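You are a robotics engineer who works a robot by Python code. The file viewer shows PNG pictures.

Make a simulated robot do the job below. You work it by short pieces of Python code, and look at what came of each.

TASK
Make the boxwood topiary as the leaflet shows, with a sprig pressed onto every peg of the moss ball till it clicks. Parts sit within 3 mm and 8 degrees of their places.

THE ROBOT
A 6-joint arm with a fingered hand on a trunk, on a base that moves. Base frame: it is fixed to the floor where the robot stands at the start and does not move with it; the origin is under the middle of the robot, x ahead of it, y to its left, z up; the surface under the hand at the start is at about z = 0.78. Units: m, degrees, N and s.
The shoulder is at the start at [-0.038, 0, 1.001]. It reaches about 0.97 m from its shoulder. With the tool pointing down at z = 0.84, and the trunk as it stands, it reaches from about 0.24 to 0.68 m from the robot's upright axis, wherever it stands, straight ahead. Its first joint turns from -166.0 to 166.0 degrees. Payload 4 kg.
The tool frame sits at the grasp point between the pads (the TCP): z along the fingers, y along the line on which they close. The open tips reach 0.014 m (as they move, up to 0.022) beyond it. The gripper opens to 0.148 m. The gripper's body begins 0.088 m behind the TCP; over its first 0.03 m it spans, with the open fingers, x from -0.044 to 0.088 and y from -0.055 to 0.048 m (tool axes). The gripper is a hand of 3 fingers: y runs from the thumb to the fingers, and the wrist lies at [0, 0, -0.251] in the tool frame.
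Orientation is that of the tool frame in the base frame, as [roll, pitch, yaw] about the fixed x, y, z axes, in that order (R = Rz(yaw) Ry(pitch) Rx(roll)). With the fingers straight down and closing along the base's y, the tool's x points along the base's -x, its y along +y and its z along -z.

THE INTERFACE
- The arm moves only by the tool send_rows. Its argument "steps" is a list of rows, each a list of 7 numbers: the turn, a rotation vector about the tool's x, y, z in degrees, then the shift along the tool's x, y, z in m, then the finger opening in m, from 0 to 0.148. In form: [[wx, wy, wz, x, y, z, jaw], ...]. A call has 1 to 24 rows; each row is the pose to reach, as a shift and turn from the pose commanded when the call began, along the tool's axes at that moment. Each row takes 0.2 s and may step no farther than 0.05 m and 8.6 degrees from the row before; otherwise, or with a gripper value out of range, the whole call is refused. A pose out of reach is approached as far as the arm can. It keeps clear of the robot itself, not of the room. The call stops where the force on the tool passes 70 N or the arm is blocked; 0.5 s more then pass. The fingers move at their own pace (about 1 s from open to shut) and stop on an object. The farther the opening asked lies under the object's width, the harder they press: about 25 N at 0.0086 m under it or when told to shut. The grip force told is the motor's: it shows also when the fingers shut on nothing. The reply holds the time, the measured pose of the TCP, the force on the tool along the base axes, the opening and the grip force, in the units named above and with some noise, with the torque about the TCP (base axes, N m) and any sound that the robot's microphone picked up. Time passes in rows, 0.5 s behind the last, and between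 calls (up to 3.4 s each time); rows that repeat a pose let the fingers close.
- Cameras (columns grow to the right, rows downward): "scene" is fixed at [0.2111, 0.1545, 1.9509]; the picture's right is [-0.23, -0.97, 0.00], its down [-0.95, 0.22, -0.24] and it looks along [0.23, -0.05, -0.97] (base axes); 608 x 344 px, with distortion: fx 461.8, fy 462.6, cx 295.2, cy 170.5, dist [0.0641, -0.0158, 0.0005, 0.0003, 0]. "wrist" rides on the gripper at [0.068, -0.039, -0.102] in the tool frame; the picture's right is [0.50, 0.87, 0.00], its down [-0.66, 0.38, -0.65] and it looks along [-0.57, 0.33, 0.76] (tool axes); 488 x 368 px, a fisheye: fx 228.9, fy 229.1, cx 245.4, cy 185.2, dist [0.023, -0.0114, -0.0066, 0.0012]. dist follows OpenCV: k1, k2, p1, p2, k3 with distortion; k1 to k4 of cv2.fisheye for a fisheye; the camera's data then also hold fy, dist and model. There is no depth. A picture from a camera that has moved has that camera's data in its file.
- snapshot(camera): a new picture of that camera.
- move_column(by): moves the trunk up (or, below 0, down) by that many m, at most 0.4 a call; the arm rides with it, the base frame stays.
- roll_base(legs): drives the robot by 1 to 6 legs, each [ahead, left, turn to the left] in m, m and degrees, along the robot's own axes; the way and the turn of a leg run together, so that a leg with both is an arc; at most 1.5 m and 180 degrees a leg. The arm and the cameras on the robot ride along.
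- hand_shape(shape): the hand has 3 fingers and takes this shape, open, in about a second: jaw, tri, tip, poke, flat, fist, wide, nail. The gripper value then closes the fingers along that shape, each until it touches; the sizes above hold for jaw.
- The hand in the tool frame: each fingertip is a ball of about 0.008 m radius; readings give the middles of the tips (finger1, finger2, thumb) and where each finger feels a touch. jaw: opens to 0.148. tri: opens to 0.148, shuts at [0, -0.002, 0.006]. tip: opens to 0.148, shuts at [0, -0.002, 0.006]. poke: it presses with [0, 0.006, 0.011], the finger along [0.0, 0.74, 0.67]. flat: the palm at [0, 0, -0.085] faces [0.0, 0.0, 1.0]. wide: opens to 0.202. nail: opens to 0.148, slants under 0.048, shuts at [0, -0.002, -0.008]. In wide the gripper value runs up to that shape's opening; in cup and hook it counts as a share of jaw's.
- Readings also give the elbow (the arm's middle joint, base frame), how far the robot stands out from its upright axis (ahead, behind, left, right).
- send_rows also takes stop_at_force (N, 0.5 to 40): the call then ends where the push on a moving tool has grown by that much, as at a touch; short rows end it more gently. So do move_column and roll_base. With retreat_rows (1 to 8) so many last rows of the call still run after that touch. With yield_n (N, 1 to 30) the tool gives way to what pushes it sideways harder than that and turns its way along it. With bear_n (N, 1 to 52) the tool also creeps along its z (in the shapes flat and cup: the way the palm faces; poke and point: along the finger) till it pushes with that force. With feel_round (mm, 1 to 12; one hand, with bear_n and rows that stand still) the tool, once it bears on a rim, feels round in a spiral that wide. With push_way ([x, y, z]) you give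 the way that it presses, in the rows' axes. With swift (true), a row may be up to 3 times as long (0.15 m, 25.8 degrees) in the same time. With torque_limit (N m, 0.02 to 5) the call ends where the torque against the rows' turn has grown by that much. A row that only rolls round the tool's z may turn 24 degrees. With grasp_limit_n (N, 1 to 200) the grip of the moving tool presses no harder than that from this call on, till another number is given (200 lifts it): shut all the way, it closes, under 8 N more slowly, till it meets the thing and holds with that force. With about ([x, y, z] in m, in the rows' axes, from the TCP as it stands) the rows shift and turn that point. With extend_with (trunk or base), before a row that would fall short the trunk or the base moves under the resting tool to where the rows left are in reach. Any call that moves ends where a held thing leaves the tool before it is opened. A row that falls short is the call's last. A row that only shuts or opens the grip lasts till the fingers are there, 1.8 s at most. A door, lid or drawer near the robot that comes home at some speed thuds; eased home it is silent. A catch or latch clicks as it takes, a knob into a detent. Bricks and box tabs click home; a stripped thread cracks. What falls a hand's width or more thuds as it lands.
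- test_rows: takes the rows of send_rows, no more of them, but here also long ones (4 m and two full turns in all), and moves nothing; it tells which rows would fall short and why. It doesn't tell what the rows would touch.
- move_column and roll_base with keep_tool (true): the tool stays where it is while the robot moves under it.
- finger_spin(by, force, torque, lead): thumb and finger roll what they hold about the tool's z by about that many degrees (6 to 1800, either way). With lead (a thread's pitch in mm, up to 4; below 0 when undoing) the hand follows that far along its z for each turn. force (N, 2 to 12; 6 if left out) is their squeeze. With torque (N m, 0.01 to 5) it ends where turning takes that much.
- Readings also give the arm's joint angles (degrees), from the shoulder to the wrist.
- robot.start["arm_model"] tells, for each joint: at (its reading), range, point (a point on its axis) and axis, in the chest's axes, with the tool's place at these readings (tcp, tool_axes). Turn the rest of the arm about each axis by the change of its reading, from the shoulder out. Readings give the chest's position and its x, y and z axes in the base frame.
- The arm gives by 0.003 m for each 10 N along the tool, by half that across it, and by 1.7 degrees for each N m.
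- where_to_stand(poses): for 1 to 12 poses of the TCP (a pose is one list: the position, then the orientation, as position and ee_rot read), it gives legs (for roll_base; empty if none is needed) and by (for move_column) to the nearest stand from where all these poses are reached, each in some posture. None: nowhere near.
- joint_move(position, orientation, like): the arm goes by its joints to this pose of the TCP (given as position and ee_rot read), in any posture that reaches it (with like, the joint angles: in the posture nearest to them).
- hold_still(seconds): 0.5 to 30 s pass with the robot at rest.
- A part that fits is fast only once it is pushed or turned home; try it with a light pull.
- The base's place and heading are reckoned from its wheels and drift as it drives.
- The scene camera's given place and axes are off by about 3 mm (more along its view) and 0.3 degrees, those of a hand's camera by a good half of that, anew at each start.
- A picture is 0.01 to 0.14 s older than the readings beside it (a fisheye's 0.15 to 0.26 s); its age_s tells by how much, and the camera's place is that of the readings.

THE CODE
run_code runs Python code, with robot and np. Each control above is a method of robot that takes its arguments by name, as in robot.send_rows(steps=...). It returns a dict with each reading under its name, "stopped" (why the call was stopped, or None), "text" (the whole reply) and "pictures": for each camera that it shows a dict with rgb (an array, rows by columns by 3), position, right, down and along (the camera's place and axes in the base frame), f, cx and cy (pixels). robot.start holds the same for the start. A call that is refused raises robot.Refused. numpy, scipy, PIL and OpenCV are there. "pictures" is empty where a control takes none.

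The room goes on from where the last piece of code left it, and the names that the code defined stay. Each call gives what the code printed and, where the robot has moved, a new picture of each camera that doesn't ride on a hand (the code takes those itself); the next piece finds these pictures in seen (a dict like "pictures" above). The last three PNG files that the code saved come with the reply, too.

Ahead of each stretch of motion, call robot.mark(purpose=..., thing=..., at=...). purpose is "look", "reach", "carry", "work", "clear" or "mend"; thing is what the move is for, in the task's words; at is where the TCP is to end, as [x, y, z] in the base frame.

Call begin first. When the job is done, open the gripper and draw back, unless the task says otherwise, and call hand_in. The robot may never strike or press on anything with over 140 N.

Request:
begin()

```text
The code runs in /workdir/runs/start0.
t: 0.0
position: [0.3246, -0.1191, 1.1097]
ee_rot: [-180.0, 0.1, -180.0]
ft_force: [-0.5, 0.4, -0.6]
torque: [0.01, 0.02, 0.0]
gripper_width: 0.1479
finger_force: 0.0
shape: jaw
fingertips: [[0.0711, 0.0419, 0.0052], [-0.0711, 0.0404, 0.006], [0.0004, -0.0822, 0.0057]]
joint angles: [22.6, -11.3, 0.0, 99.3, 4.4, 81.5, -112.8]
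elbow: [0.0026, 0.012, 1.3749]
trunk travel left (down, up): [-0.15, 0.167]
robot x, y, heading: [0.0005, -0.0026, -0.2]
stands out: [0.407, 0.316, 0.359, 0.26]
chest position: [-0.0674, -0.0002, 1.0061]
chest axes: [[0.9806, 0.0, -0.196], [0.0, 1.0, 0.0], [0.196, 0.0, 0.9806]]
at 0 s; pictures: scene
```

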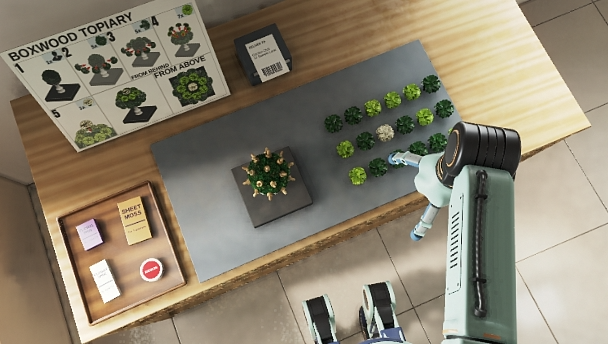

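```python
import numpy as np, cv2
from PIL import Image
print(robot.start.keys())
print(robot.start['arm_model'])
s=robot.snapshot(camera='scene'); print(s.keys()); print(s['text'])
p=s['pictures']['scene']; print({k:v for k,v in p.items() if k!='rgb'})
Image.fromarray(p['rgb']).resize((608*3,344*3),Image.LANCZOS).save('scene.png')
w=robot.snapshot(camera='wrist'); pw=w['pictures']['wrist']; print({k:v for k,v in pw.items() if k!='rgb'})
Image.fromarray(pw['rgb']).resize((488*3,368*3),Image.LANCZOS).save('wrist.png')
Image.fromarray(p['rgb'][0:160,0:240]).resize((240*6,160*6),Image.BICUBIC).save('leaf.png')
```

```text
dict_keys(['stopped', 'text', 't', 'position', 'ee_rot', 'ft_force', 'torque', 'gripper_width', 'finger_force', 'shape', 'fingertips', 'joint angles', 'elbow', 'trunk travel left (down, up)', 'robot x, y, heading', 'stands out', 'chest position', 'chest axes', 'pictures', 'arm_model'])
{'at': [22.59, -11.26, 0.0, 99.28, 4.37, 81.54, -112.84], 'range': [[-164.0, 164.0], [-84.0, 118.0], [0.0, 0.0], [2.0, 147.0], [-164.0, 164.0], [-115.0, 115.0], [-172.0, 172.0]], 'point': [[0.03, 0.0, -0.1675], [0.03, 0.0, 0.0], [0.0098, 0.0084, 0.1102], [-0.0031, 0.0138, 0.3746], [0.0978, -0.0282, 0.4164], [0.3146, -0.1184, 0.4245], [0.3283, -0.1184, 0.3559]], 'axis': [[0.0, 0.0, -1.0], [0.3842, 0.9233, 0.0], [0.0, 0.0, 0.0], [0.3842, 0.9233, 0.0], [0.9227, -0.3839, 0.0345], [0.3806, 0.9216, 0.0761], [0.1962, 0.0, -0.9806]], 'slides': [False, False, False, False, False, False, False], 'tcp': [0.3638, -0.1184, 0.1787], 'tool_axes': [[-0.9806, 0.0, -0.1962], [0.0, 1.0, 0.0], [0.1962, 0.0, -0.9806]]}
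dict_keys(['stopped', 'text', 'taken', 'pictures'])
taken
{'position': array([0.2111, 0.1545, 1.9509]), 'right': array([-0.2262, -0.9741,  0.    ]), 'down': array([-0.9463,  0.2198, -0.2371]), 'along': array([ 0.2309, -0.0536, -0.9715]), 'f': 461.8, 'cx': 295.2, 'cy': 170.5, 'fy': 462.6, 'dist': array([ 0.0641, -0.0158,  0.0005,  0.0003,  0.    ]), 'model': 'radial', 'age_s': 0.106}
{'position': array([ 0.257 , -0.1576,  1.2127]), 'right': array([-0.4992,  0.8665, -0.0011]), 'down': array([0.6548, 0.378 , 0.6545]), 'along': array([ 0.5675,  0.326 , -0.7561]), 'f': 228.9, 'cx': 245.4, 'cy': 185.2, 'fy': 229.1, 'dist': array([ 0.023 , -0.0114, -0.0066,  0.0012]), 'model': 'fisheye', 'age_s': 0.185}
at 0 s; pictures: scene.png, wrist.png, leaf.png
```

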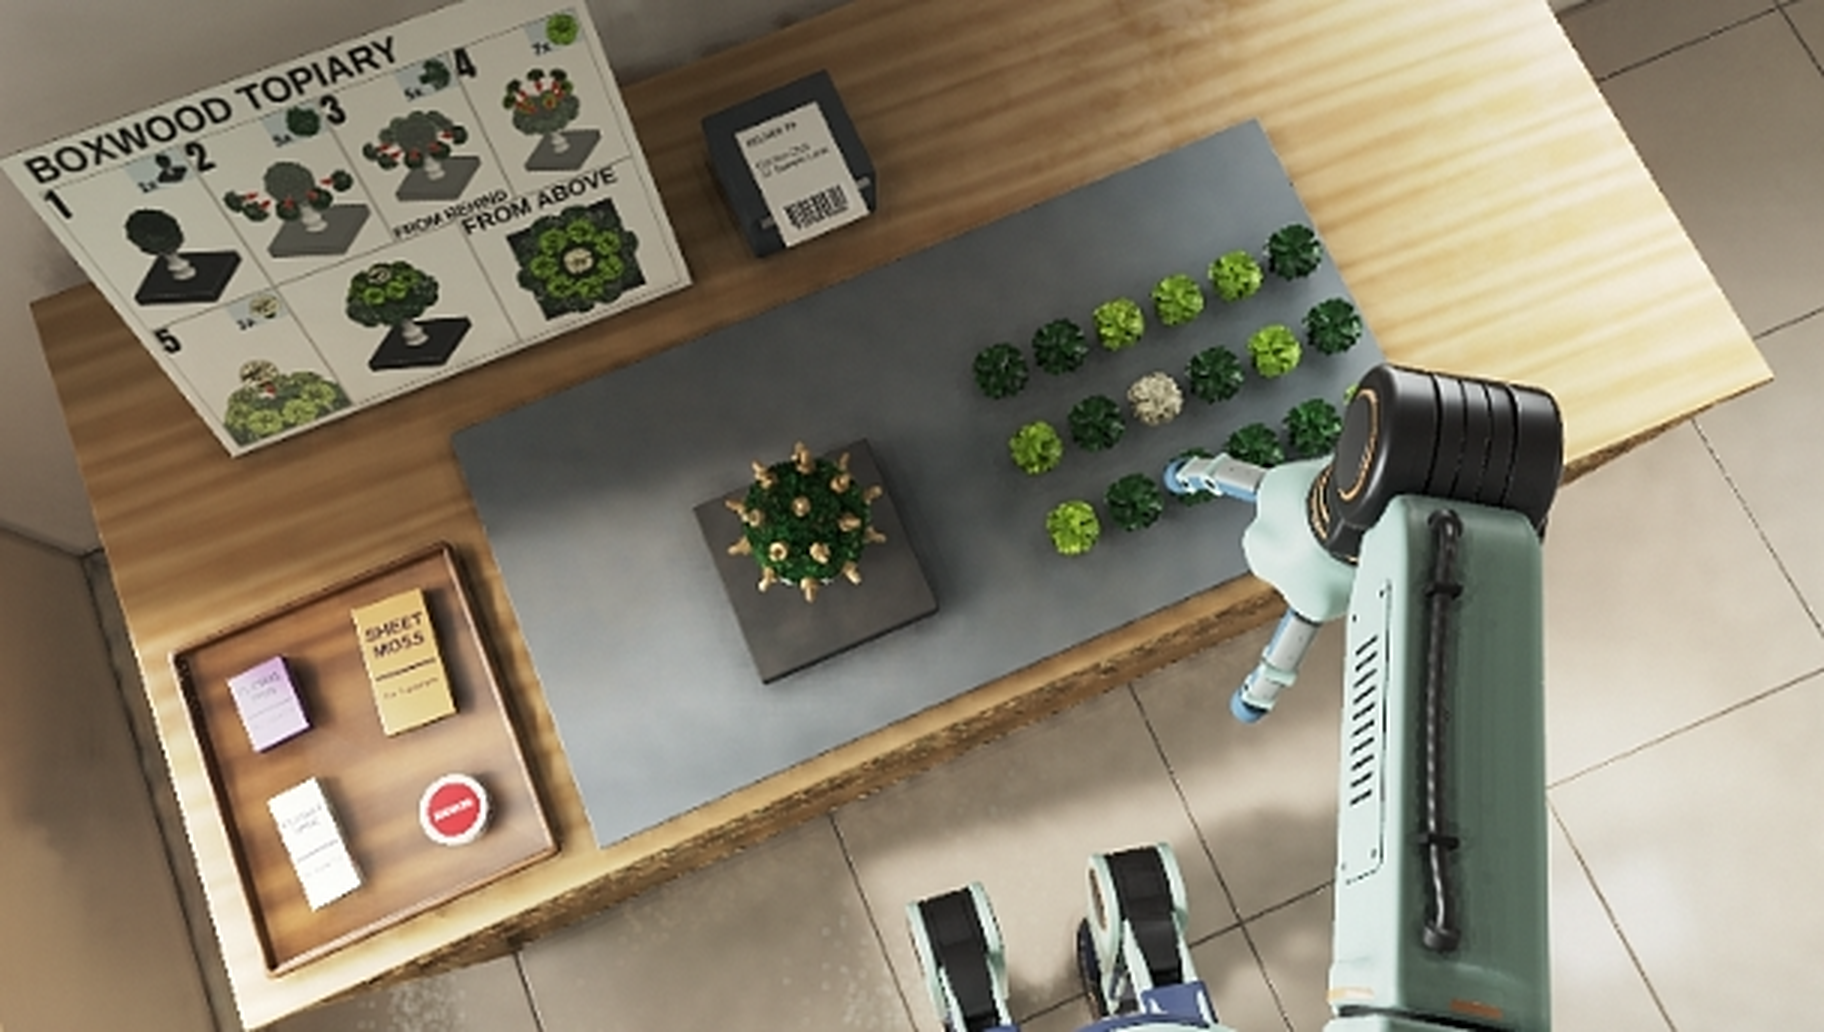

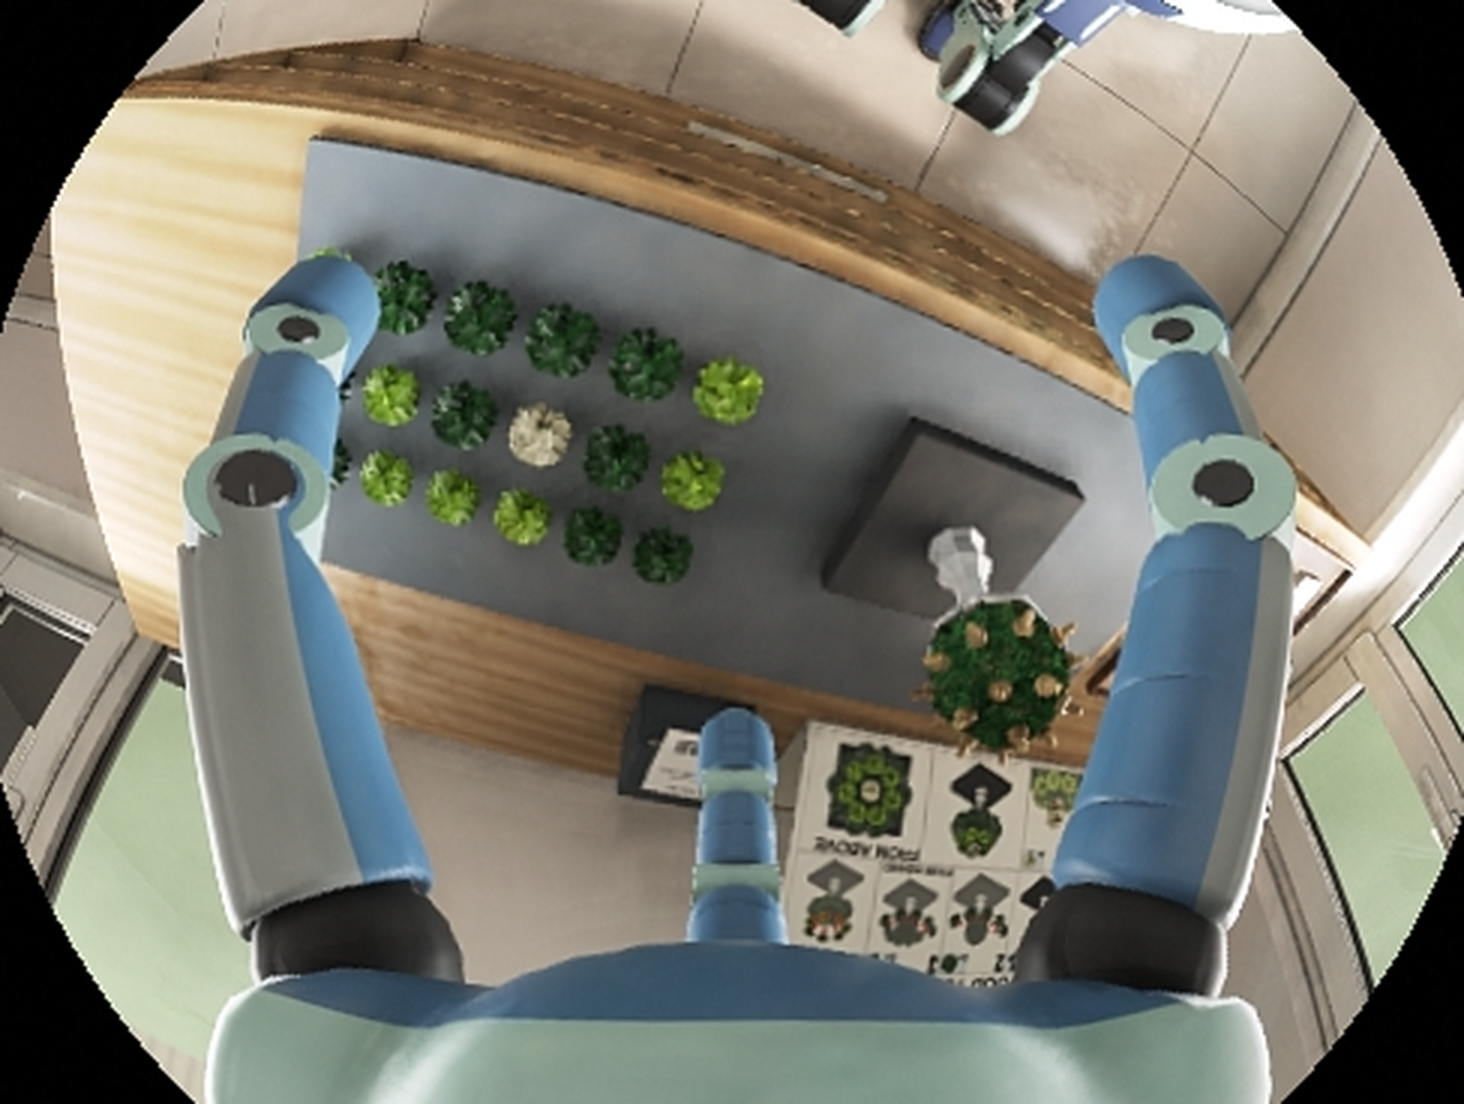

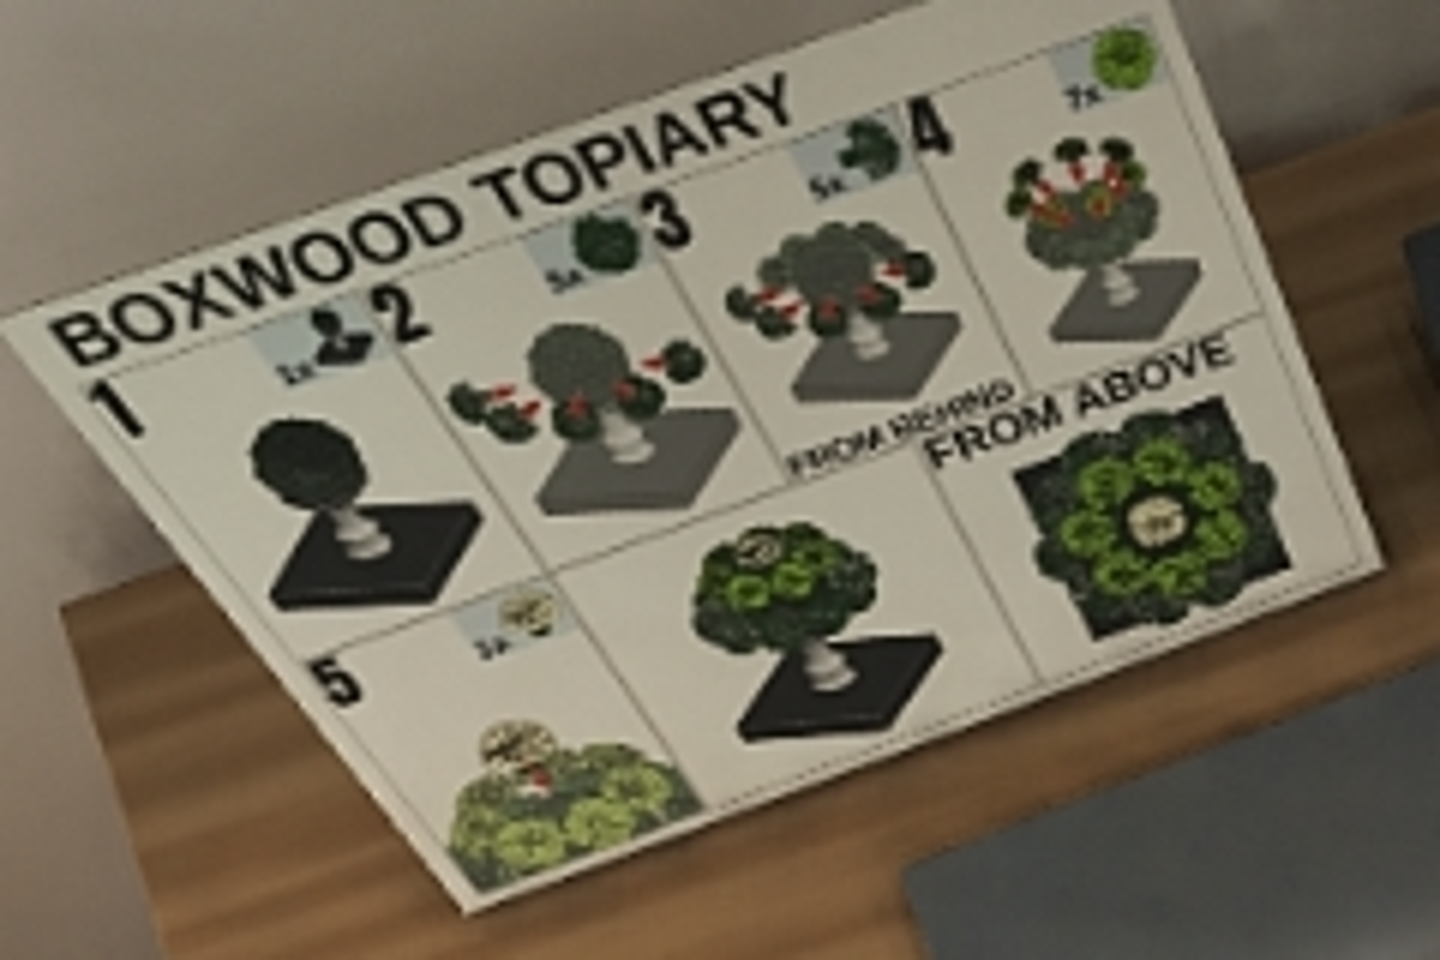

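```python
from scipy.spatial.transform import Rotation as Rot
def avg(cam,n=12):
    acc=[];p=None
    for i in range(n):
        p=robot.snapshot(camera=cam)['pictures'][cam]; acc.append(p['rgb'].astype(np.float32))
    q=dict(p); q['rgb']=np.mean(acc,0); q['sd']=np.std(acc,0).mean()
    return q
def crop(p,x0,y0,x1,y1,k,name,gam=1.0):
    im=p['rgb'] if isinstance(p,dict) else p
    im=np.asarray(im,np.float32)[y0:y1,x0:x1]
    im=cv2.resize(im,None,fx=k,fy=k,interpolation=cv2.INTER_CUBIC)
    im=255*(np.clip(im,0,255)/255)**gam
    Image.fromarray(im.astype(np.uint8)).save(name)
S0=avg('scene',16); W0=avg('wrist',16)
print(S0['sd'],W0['sd'],S0['position'],W0['position'])
src=np.float32([[0,52.5],[190,-11],[230.5,94.5],[77.5,152]])
H=cv2.getPerspectiveTransform(src,np.float32([[0,0],[1500,0],[1500,1000],[0,1000]]))
im=cv2.warpPerspective(S0['rgb'],H,(1500,1000),flags=cv2.INTER_CUBIC)
Image.fromarray(np.clip(im*1.4,0,255).astype(np.uint8)).save('leaf.png')
crop(S0,220,135,320,235,12,'ball.png',0.7)
crop(W0,265,130,385,265,9,'ballw.png',0.7)
```

```text
0.7280937 5.332449 [0.2111 0.1545 1.9509] [ 0.257  -0.1576  1.2127]
at 0 s; pictures: leaf.png, ball.png, ballw.png
```

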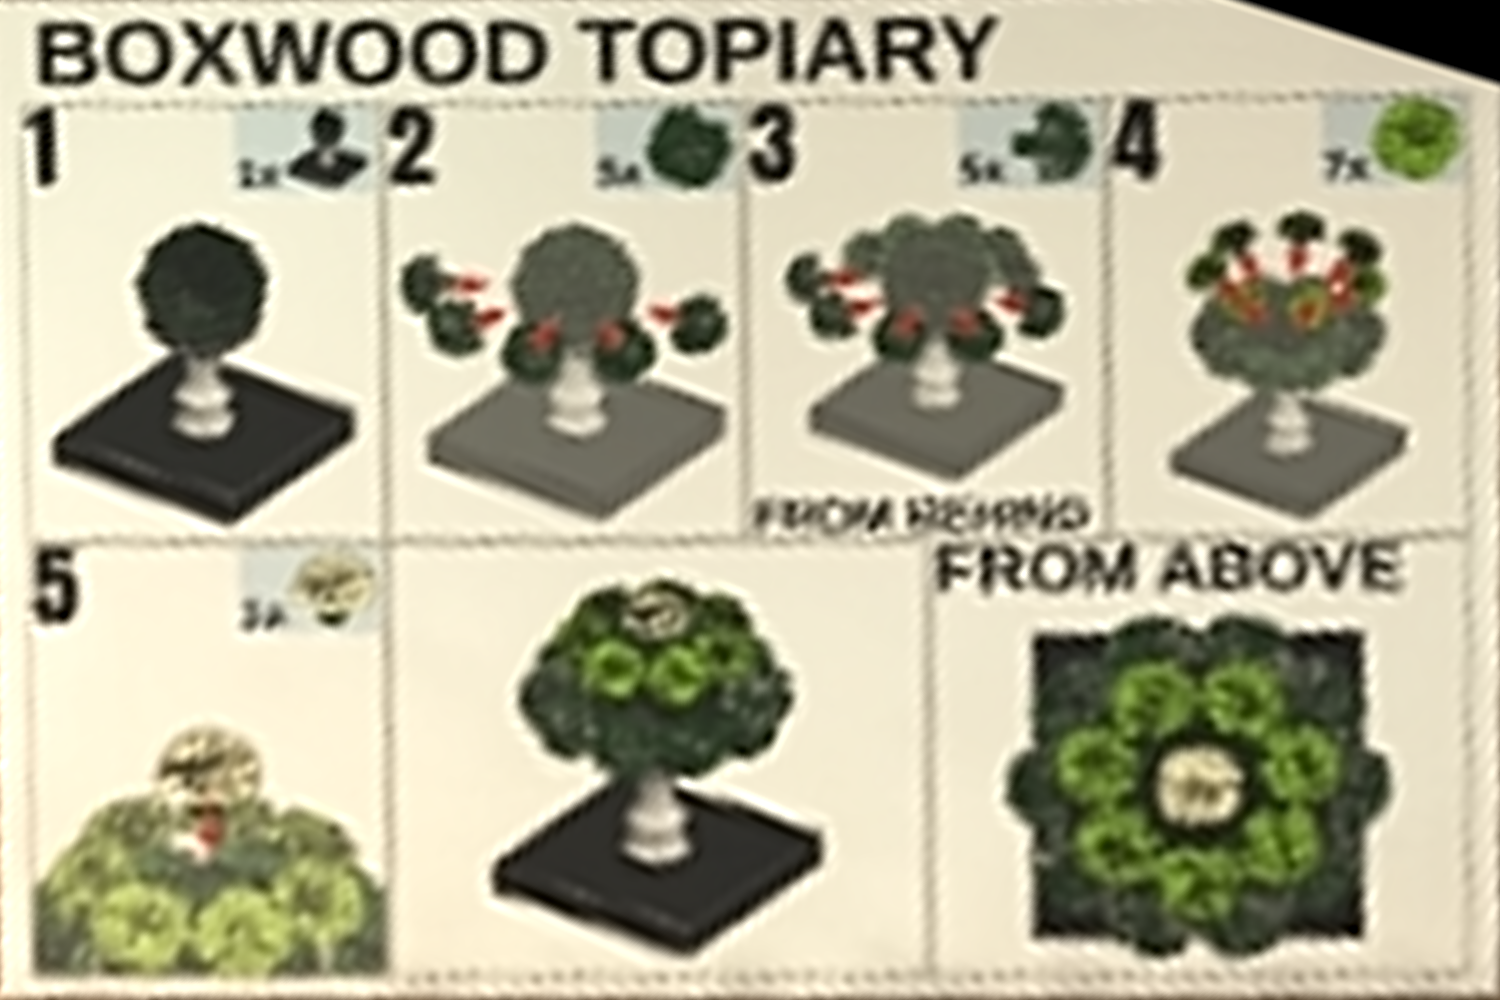

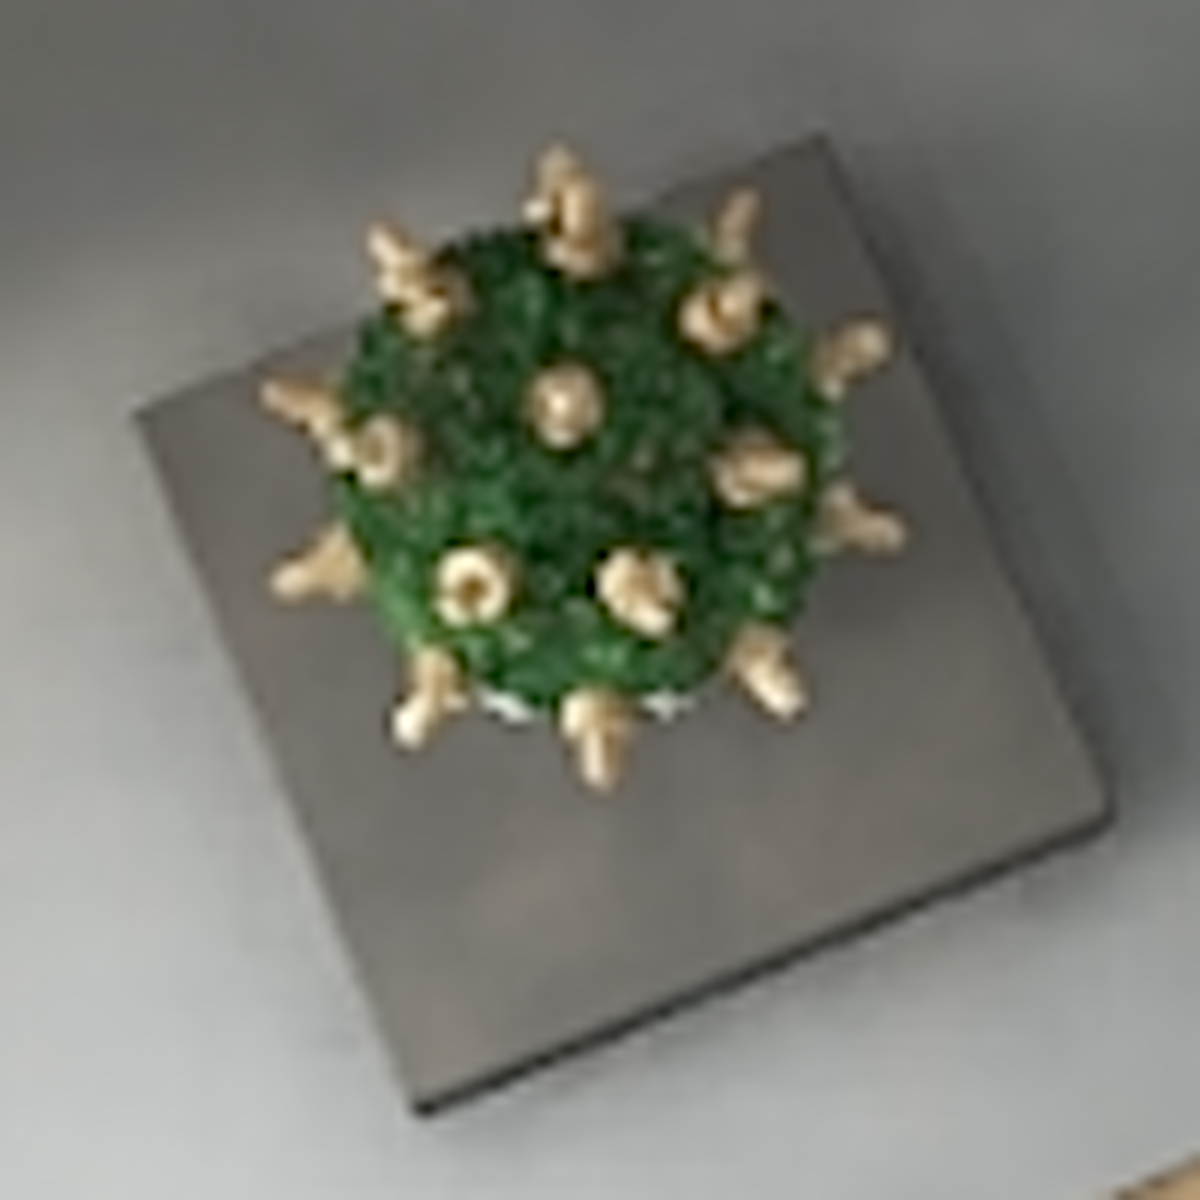

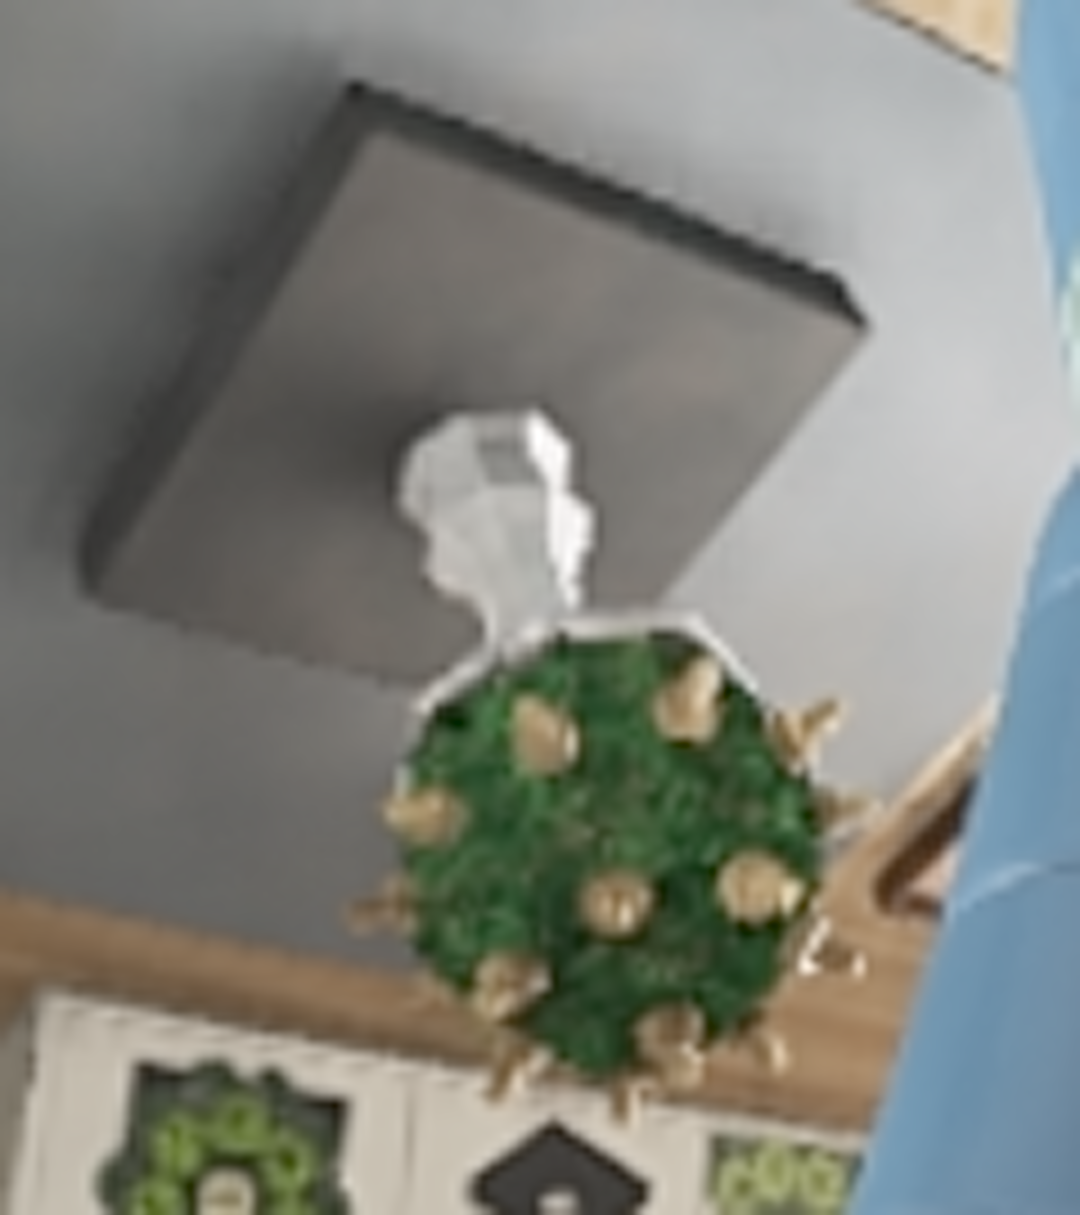

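```python
from scipy.optimize import least_squares
def camR(p): return np.array([p['right'],p['down'],p['along']])
def proj(p,X):
    X=np.atleast_2d(X); Y=(X-p['position'])@camR(p).T
    d=p['dist']
    if p['model']=='fisheye':
        r=np.hypot(Y[:,0],Y[:,1]); th=np.arctan2(r,Y[:,2])
        td=th*(1+d[0]*th**2+d[1]*th**4+d[2]*th**6+d[3]*th**8)
        s=td/np.maximum(r,1e-12)
        return np.c_[p['f']*Y[:,0]*s+p['cx'],p['fy']*Y[:,1]*s+p['cy']]
    x=Y[:,0]/Y[:,2];y=Y[:,1]/Y[:,2];r2=x*x+y*y
    k=1+d[0]*r2+d[1]*r2**2+d[4]*r2**3
    return np.c_[p['f']*(x*k+2*d[2]*x*y+d[3]*(r2+2*x*x))+p['cx'],p['fy']*(y*k+d[2]*(r2+2*y*y)+2*d[3]*x*y)+p['cy']]
def ray(p,uv):
    uv=np.atleast_2d(np.array(uv,float)); d=p['dist']
    K=np.array([[p['f'],0,p['cx']],[0,p['fy'],p['cy']],[0,0,1]])
    if p['model']=='fisheye':
        x=(uv[:,0]-p['cx'])/p['f'];y=(uv[:,1]-p['cy'])/p['fy'];td=np.hypot(x,y);th=td.copy()
        for i in range(30): th=td/(1+d[0]*th**2+d[1]*th**4+d[2]*th**6+d[3]*th**8)
        s=np.sin(th)/np.maximum(td,1e-12); v=np.c_[x*s,y*s,np.cos(th)]
    else:
        u=cv2.undistortPoints(uv.reshape(-1,1,2),K,np.array(d)).reshape(-1,2); v=np.c_[u,np.ones(len(u))]
    v=v@camR(p); return v/np.linalg.norm(v,axis=1,keepdims=True)
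def onz(p,uv,z):
    v=ray(p,uv); t=(z-p['position'][2])/v[:,2]; return p['position']+v*t[:,None]
def tri(obs):
    A=np.zeros((3,3));b=np.zeros(3)
    L=[(p['position'],ray(p,uv)[0]) for p,uv in obs]
    for o,v in L:
        M=np.eye(3)-np.outer(v,v);A+=M;b+=M@o
    X=np.linalg.solve(A,b)
    return X,[np.linalg.norm(np.cross(X-o,v)) for o,v in L]
def unc(x0,y0,k): return lambda u,v:(x0+(u+.5)/k-.5,y0+(v+.5)/k-.5)
np.set_printoptions(precision=4,suppress=True,linewidth=160)
us=unc(220,135,12);uw=unc(265,130,9)
for nm,a,b in [('near right top',(1112,800),(375,133)),('near left top',(420,1095),(868,325)),('far right top',(825,133),(95,598)),('toppeg tip',(563,405),(625,1115)),('ball',(590,467),(612,855))]:
    print(nm,*tri([(S0,us(*a)),(W0,uw(*b))]))
print(tri([(S0,us(1112,826)),(W0,uw(352,85))]))
u3=unc(0,0,3)
sp=[((1001,370),(662,555)),((1060,346),(593,535)),((1118,323),(521,516)),((1177,299),(451,497)),((1235,275),(386,478)),
((1035,447),(692,480)),((1096,422),(616,457)),((1155,398),(540,434)),((1214,374),(464,414)),((1274,350),(391,395)),((1073,527),(728,391)),((1134,501),(646,363))]
for a,b in sp: print(*tri([(S0,u3(*a)),(W0,u3(*b))]))
print('mat',tri([(S0,u3(1256,119)),(W0,u3(300,560))]))
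print(onz(S0,[u3(452,437),u3(1256,119),u3(603,848),u3(30,302),u3(248,1030),u3(1773,378)],0.78))
print(onz(W0,[u3(311,138)],0.78))
print(onz(S0,[u3(235,457),u3(692,284),u3(757,256),u3(877,210),u3(703,120)],0.78))
crop(S0,315,65,465,195,9,'a.png',0.7)
crop(W0,90,70,270,205,8,'b.png',0.7)
```

```text
near right top [0.3967 0.0678 0.8132] [np.float64(0.0014520686869609178), np.float64(0.0014520686869610112)]
near left top [0.3697 0.2208 0.8101] [np.float64(0.0012984705420729422), np.float64(0.00129847054207276)]
far right top [0.5497 0.0939 0.8139] [np.float64(0.0005342775156066557), np.float64(0.0005342775156064963)]
toppeg tip [0.4645 0.1555 1.0029] [np.float64(0.010523855317591318), np.float64(0.010523855317591264)]
ball [0.4597 0.1573 0.9431] [np.float64(0.002422297233055958), np.float64(0.002422297233055862)]
(array([0.3958, 0.0671, 0.7914]), [np.float64(0.0025152988744519093), np.float64(0.002515298874452218)])
[ 0.5844 -0.0349  0.8115] [np.float64(0.0015754043278130474), np.float64(0.00157540432781292)]
[ 0.5937 -0.09    0.8112] [np.float64(0.0010317318170479596), np.float64(0.0010317318170479234)]
[ 0.6028 -0.1453  0.812 ] [np.float64(0.002043300157400366), np.float64(0.002043300157400409)]
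[ 0.6116 -0.2007  0.8139] [np.float64(0.0019297716852353312), np.float64(0.0019297716852353143)]
[ 0.6211 -0.2552  0.8136] [np.float64(0.001034563832725674), np.float64(0.0010345638327257148)]
[ 0.5113 -0.0466  0.8099] [np.float64(0.0019289489726977865), np.float64(0.0019289489726978717)]
[ 0.5201 -0.1027  0.8111] [np.float64(0.0012690505778705568), np.float64(0.0012690505778705093)]
[ 0.5293 -0.1577  0.8102] [np.float64(0.0010091821670400567), np.float64(0.0010091821670400133)]
[ 0.5379 -0.2124  0.8129] [np.float64(0.0011881754827172757), np.float64(0.0011881754827171625)]
[ 0.5457 -0.2669  0.8166] [np.float64(0.0007655510487933622), np.float64(0.0007655510487934793)]
[ 0.436  -0.0598  0.8116] [np.float64(0.0021295229952461706), np.float64(0.00212952299524617)]
[ 0.4454 -0.1155  0.8107] [np.float64(0.0011167170275580504), np.float64(0.0011167170275579522)]
mat (array([ 0.7661, -0.3215,  0.8032]), [np.float64(0.002962322422675719), np.float64(0.002962322422675707)])
[[ 0.6418  0.4455  0.78  ]
 [ 0.7767 -0.3278  0.78  ]
 [ 0.2676  0.3792  0.78  ]
 [ 0.8469  0.7838  0.78  ]
 [ 0.1971  0.6713  0.78  ]
 [ 0.4323 -0.6886  0.78  ]]
[[ 0.4073 -0.3939  0.78  ]]
[[0.6656 0.6292 0.78  ]
 [0.7359 0.2132 0.78  ]
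 [0.7494 0.1504 0.78  ]
 [0.7688 0.034  0.78  ]
 [0.8929 0.1713 0.78  ]]
at 0 s; pictures: a.png, b.png
```

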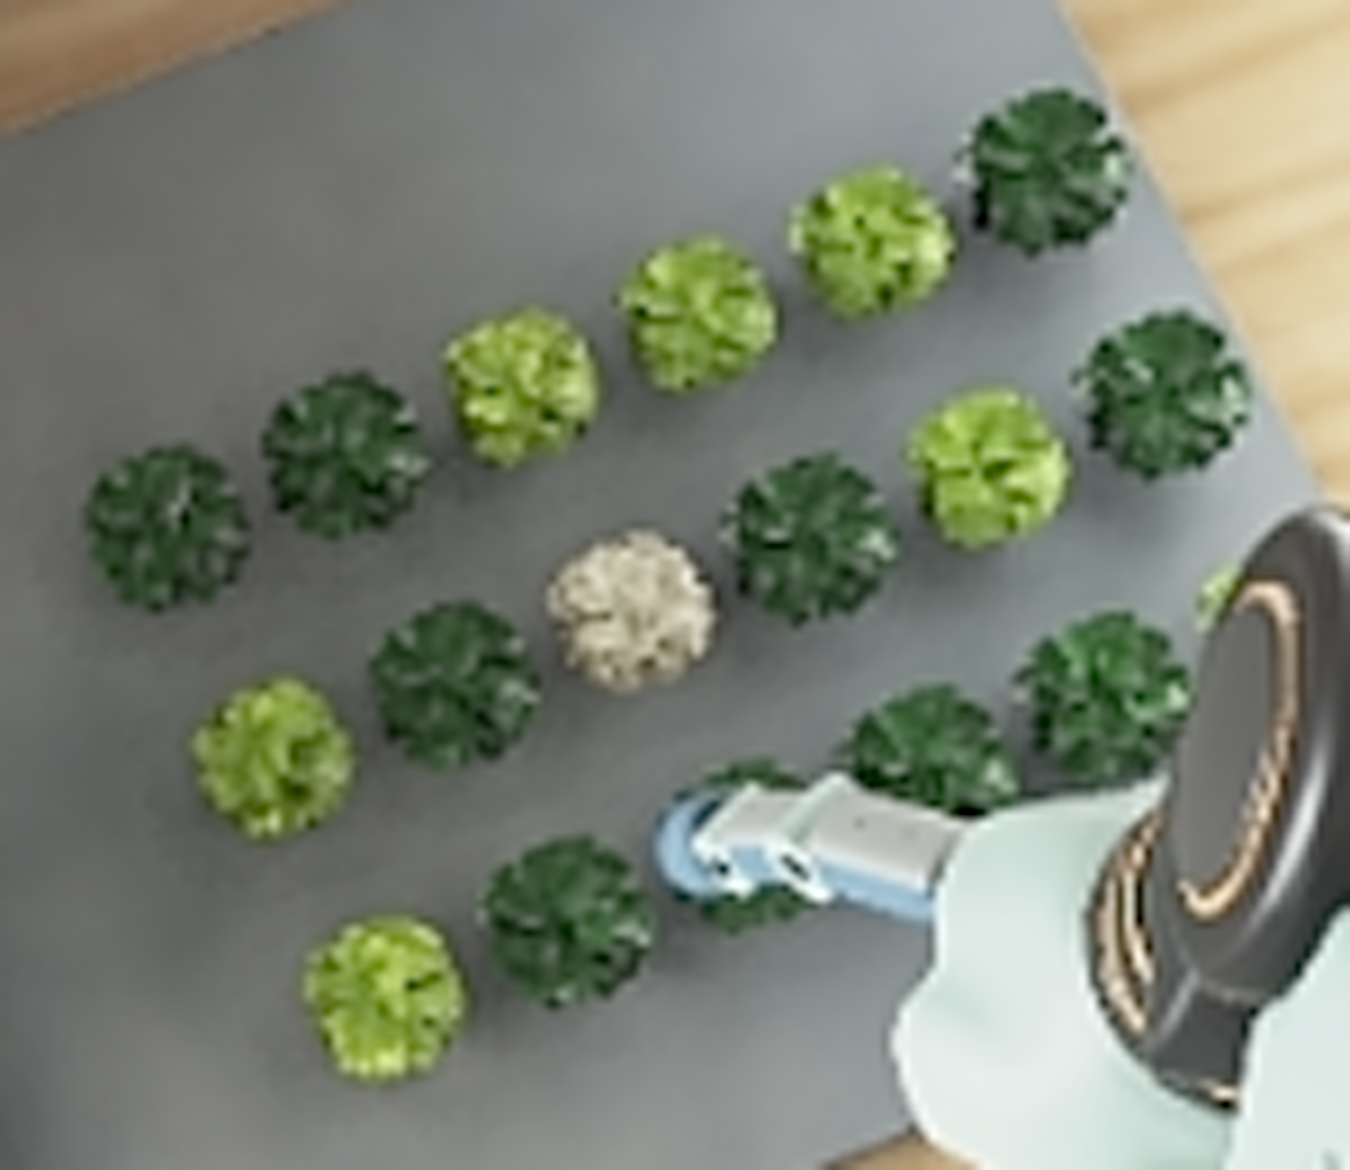

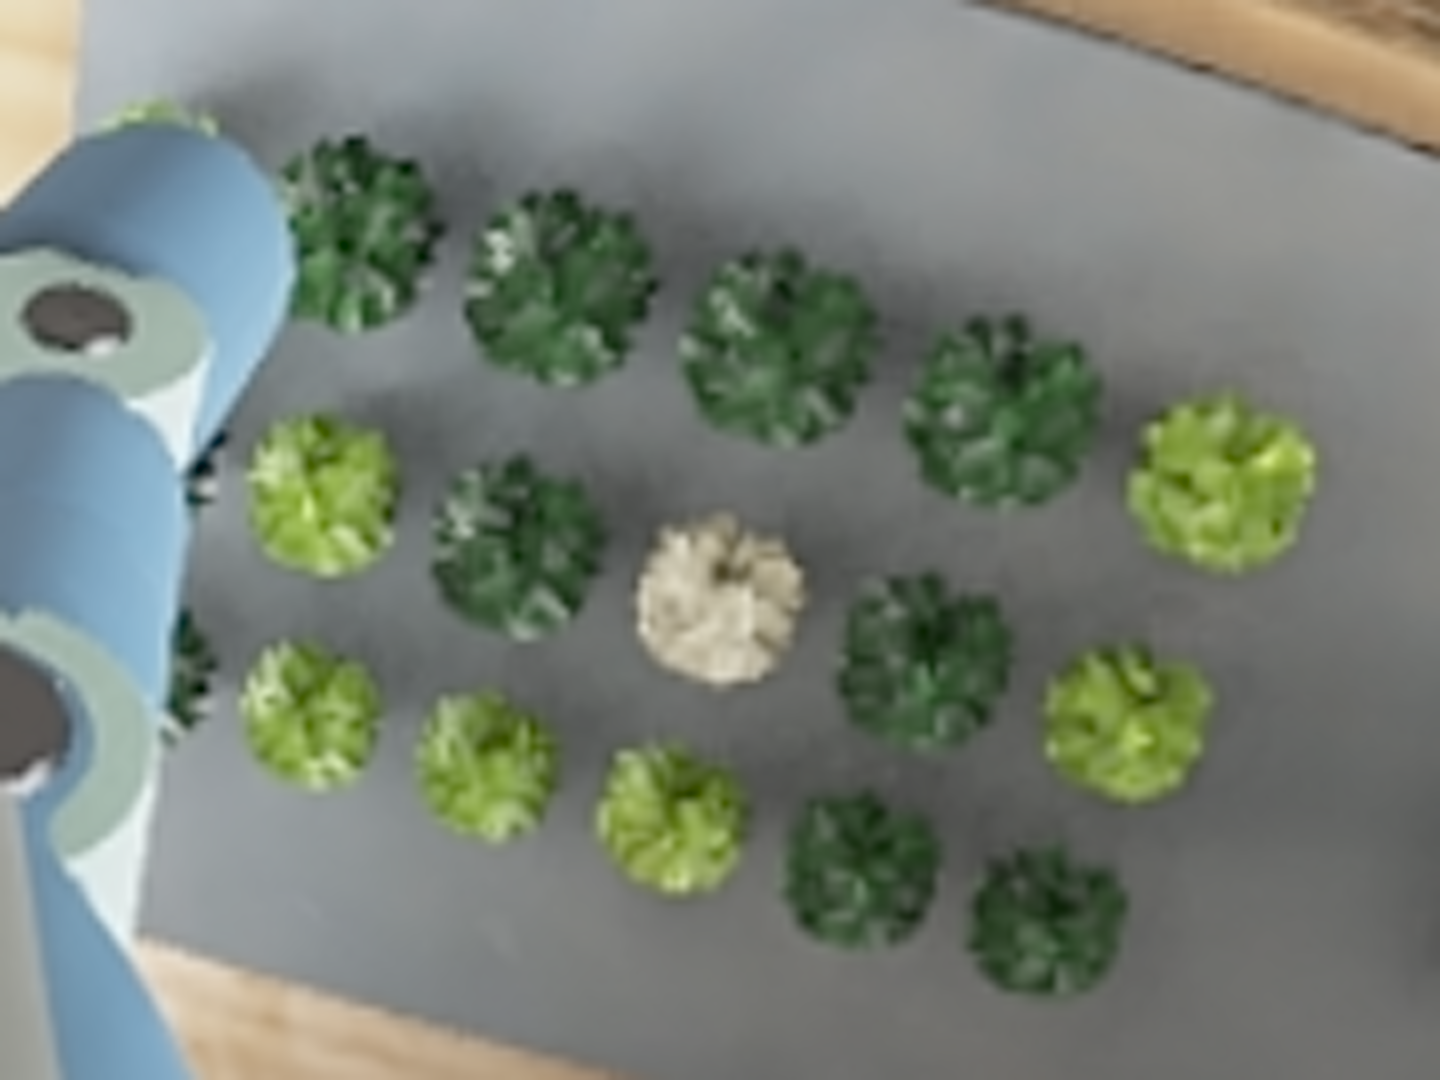

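```python
import time
def dirv(az,el):
    az=np.radians(az);el=np.radians(el); return np.array([np.cos(az)*np.cos(el),np.sin(az)*np.cos(el),np.sin(el)])
# azimuth from plinth front (toward robot), positive toward robot's right
def pegdir(name,yaw,e1,e2):
    if name=='T': return np.array([0,0,1.])
    k=int(name[1:])
    if name[0]=='L': return dirv(180+yaw-54+36*k,e1)   # L0..L4 step 2, L5..L9 step 3
    return dirv(180+yaw+k*360/7,e2)
obsS={'L0':('t',(408,735)),'L1':('t',(600,782)),'L2':('t',(790,705)),'L3':('t',(897,535)),'L4':('t',(880,338)),'L5':('t',(745,197)),'L6':('t',(555,150)),'L7':('t',(380,235)),'L8':('t',(270,393)),'L9':('t',(280,583)),
'U0':('c',(638,585)),'U1':('c',(752,468)),'U2':('c',(718,318)),'U3':('c',(582,240)),'U4':('c',(428,297)),'U5':('c',(380,452)),'U6':('c',(475,587)),'T':('c',(563,407))}
obsW={'L3':('c',(545,735)),'L2':('c',(688,708)),'L1':('c',(800,735)),'L4':('c',(425,815)),'L5':('c',(395,908)),'U1':('c',(615,903)),'U0':('c',(755,887)),'U2':('c',(510,985)),'T':('c',(672,1040))}
def res(x):
    C=x[:3];yaw,e1,e2,rc,rt=x[3:8];r=[]
    for p,o,u,off in [(S0,obsS,us,x[8:10]),(W0,obsW,uw,x[10:12])]:
        for n,(ty,uv) in o.items():
            r+=list(proj(p,C+pegdir(n,yaw,e1,e2)*(rc if ty=='c' else rt))[0]+off-np.array(u(*uv)))
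    return np.r_[r,x[8:12]*0.3]
f=least_squares(res,[0.46,0.157,0.943,10,20,50,0.048,0.06,0,0,0,0]);print(f.x,np.std(f.fun));print(f.fun.reshape(-1,2).round(2).T)
M0=f.x.copy()
names=['L%d'%k for k in range(10)]+['U%d'%k for k in range(7)]+['T']
def overlay(p,x0,y0,x1,y1,k,name,C,yaw,e1,e2,rs,gam=0.7,off=(0,0),extra=None):
    im=cv2.resize(np.asarray(p['rgb'],np.float32)[y0:y1,x0:x1],None,fx=k,fy=k,interpolation=cv2.INTER_CUBIC)
    im=np.ascontiguousarray((255*(np.clip(im,0,255)/255)**gam).astype(np.uint8))
    for n in names:
        d=pegdir(n,yaw,e1,e2)
        v=p['position']-C; v/=np.linalg.norm(v)
        if d@v<-0.45: continue
        q=(proj(p,np.array([C+d*r for r in rs]))+off-[x0,y0]+.5)*k-.5
        for a in q: cv2.circle(im,tuple(np.round(a).astype(int)),3,(255,0,0),-1)
        cv2.putText(im,n,tuple(np.round(q[-1]+8).astype(int)),0,0.6,(0,255,255),2)
    if extra is not None:
        for a in (proj(p,extra)+off-[x0,y0]+.5)*k-.5: cv2.circle(im,tuple(np.round(a).astype(int)),2,(0,0,255),-1)
    Image.fromarray(im).save(name)
overlay(S0,230,140,305,210,14,'a.png',M0[:3],*M0[3:6],M0[6:8],off=M0[8:10])
overlay(W0,295,185,370,262,14,'b.png',M0[:3],*M0[3:6],M0[6:8],off=M0[10:12])
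```

```text
[ 0.4612  0.1593  0.9409  9.8244  3.3075 47.1484  0.0501  0.0603 -0.021   1.2844 -0.8892  0.5112] 0.24231481571130786
[[-0.09  0.23 -0.05 -0.29 -0.28  0.25  0.15 -0.51 -0.23 -0.09  0.19 -0.17  0.39 -0.1   0.18  0.22  0.07  0.13 -0.16  0.13 -0.17  0.46 -0.09  0.13 -0.05 -0.1
  -0.08 -0.01 -0.27]
 [ 0.05 -0.11 -0.15 -0.02  0.33  0.06  0.4  -0.54 -0.04  0.28  0.43  0.15 -0.35 -0.09  0.24  0.02 -0.39 -0.4   0.06 -0.55 -0.01  0.27  0.2   0.12  0.09 -0.19
  -0.03  0.39  0.15]]
at 0 s; pictures: a.png, b.png
```

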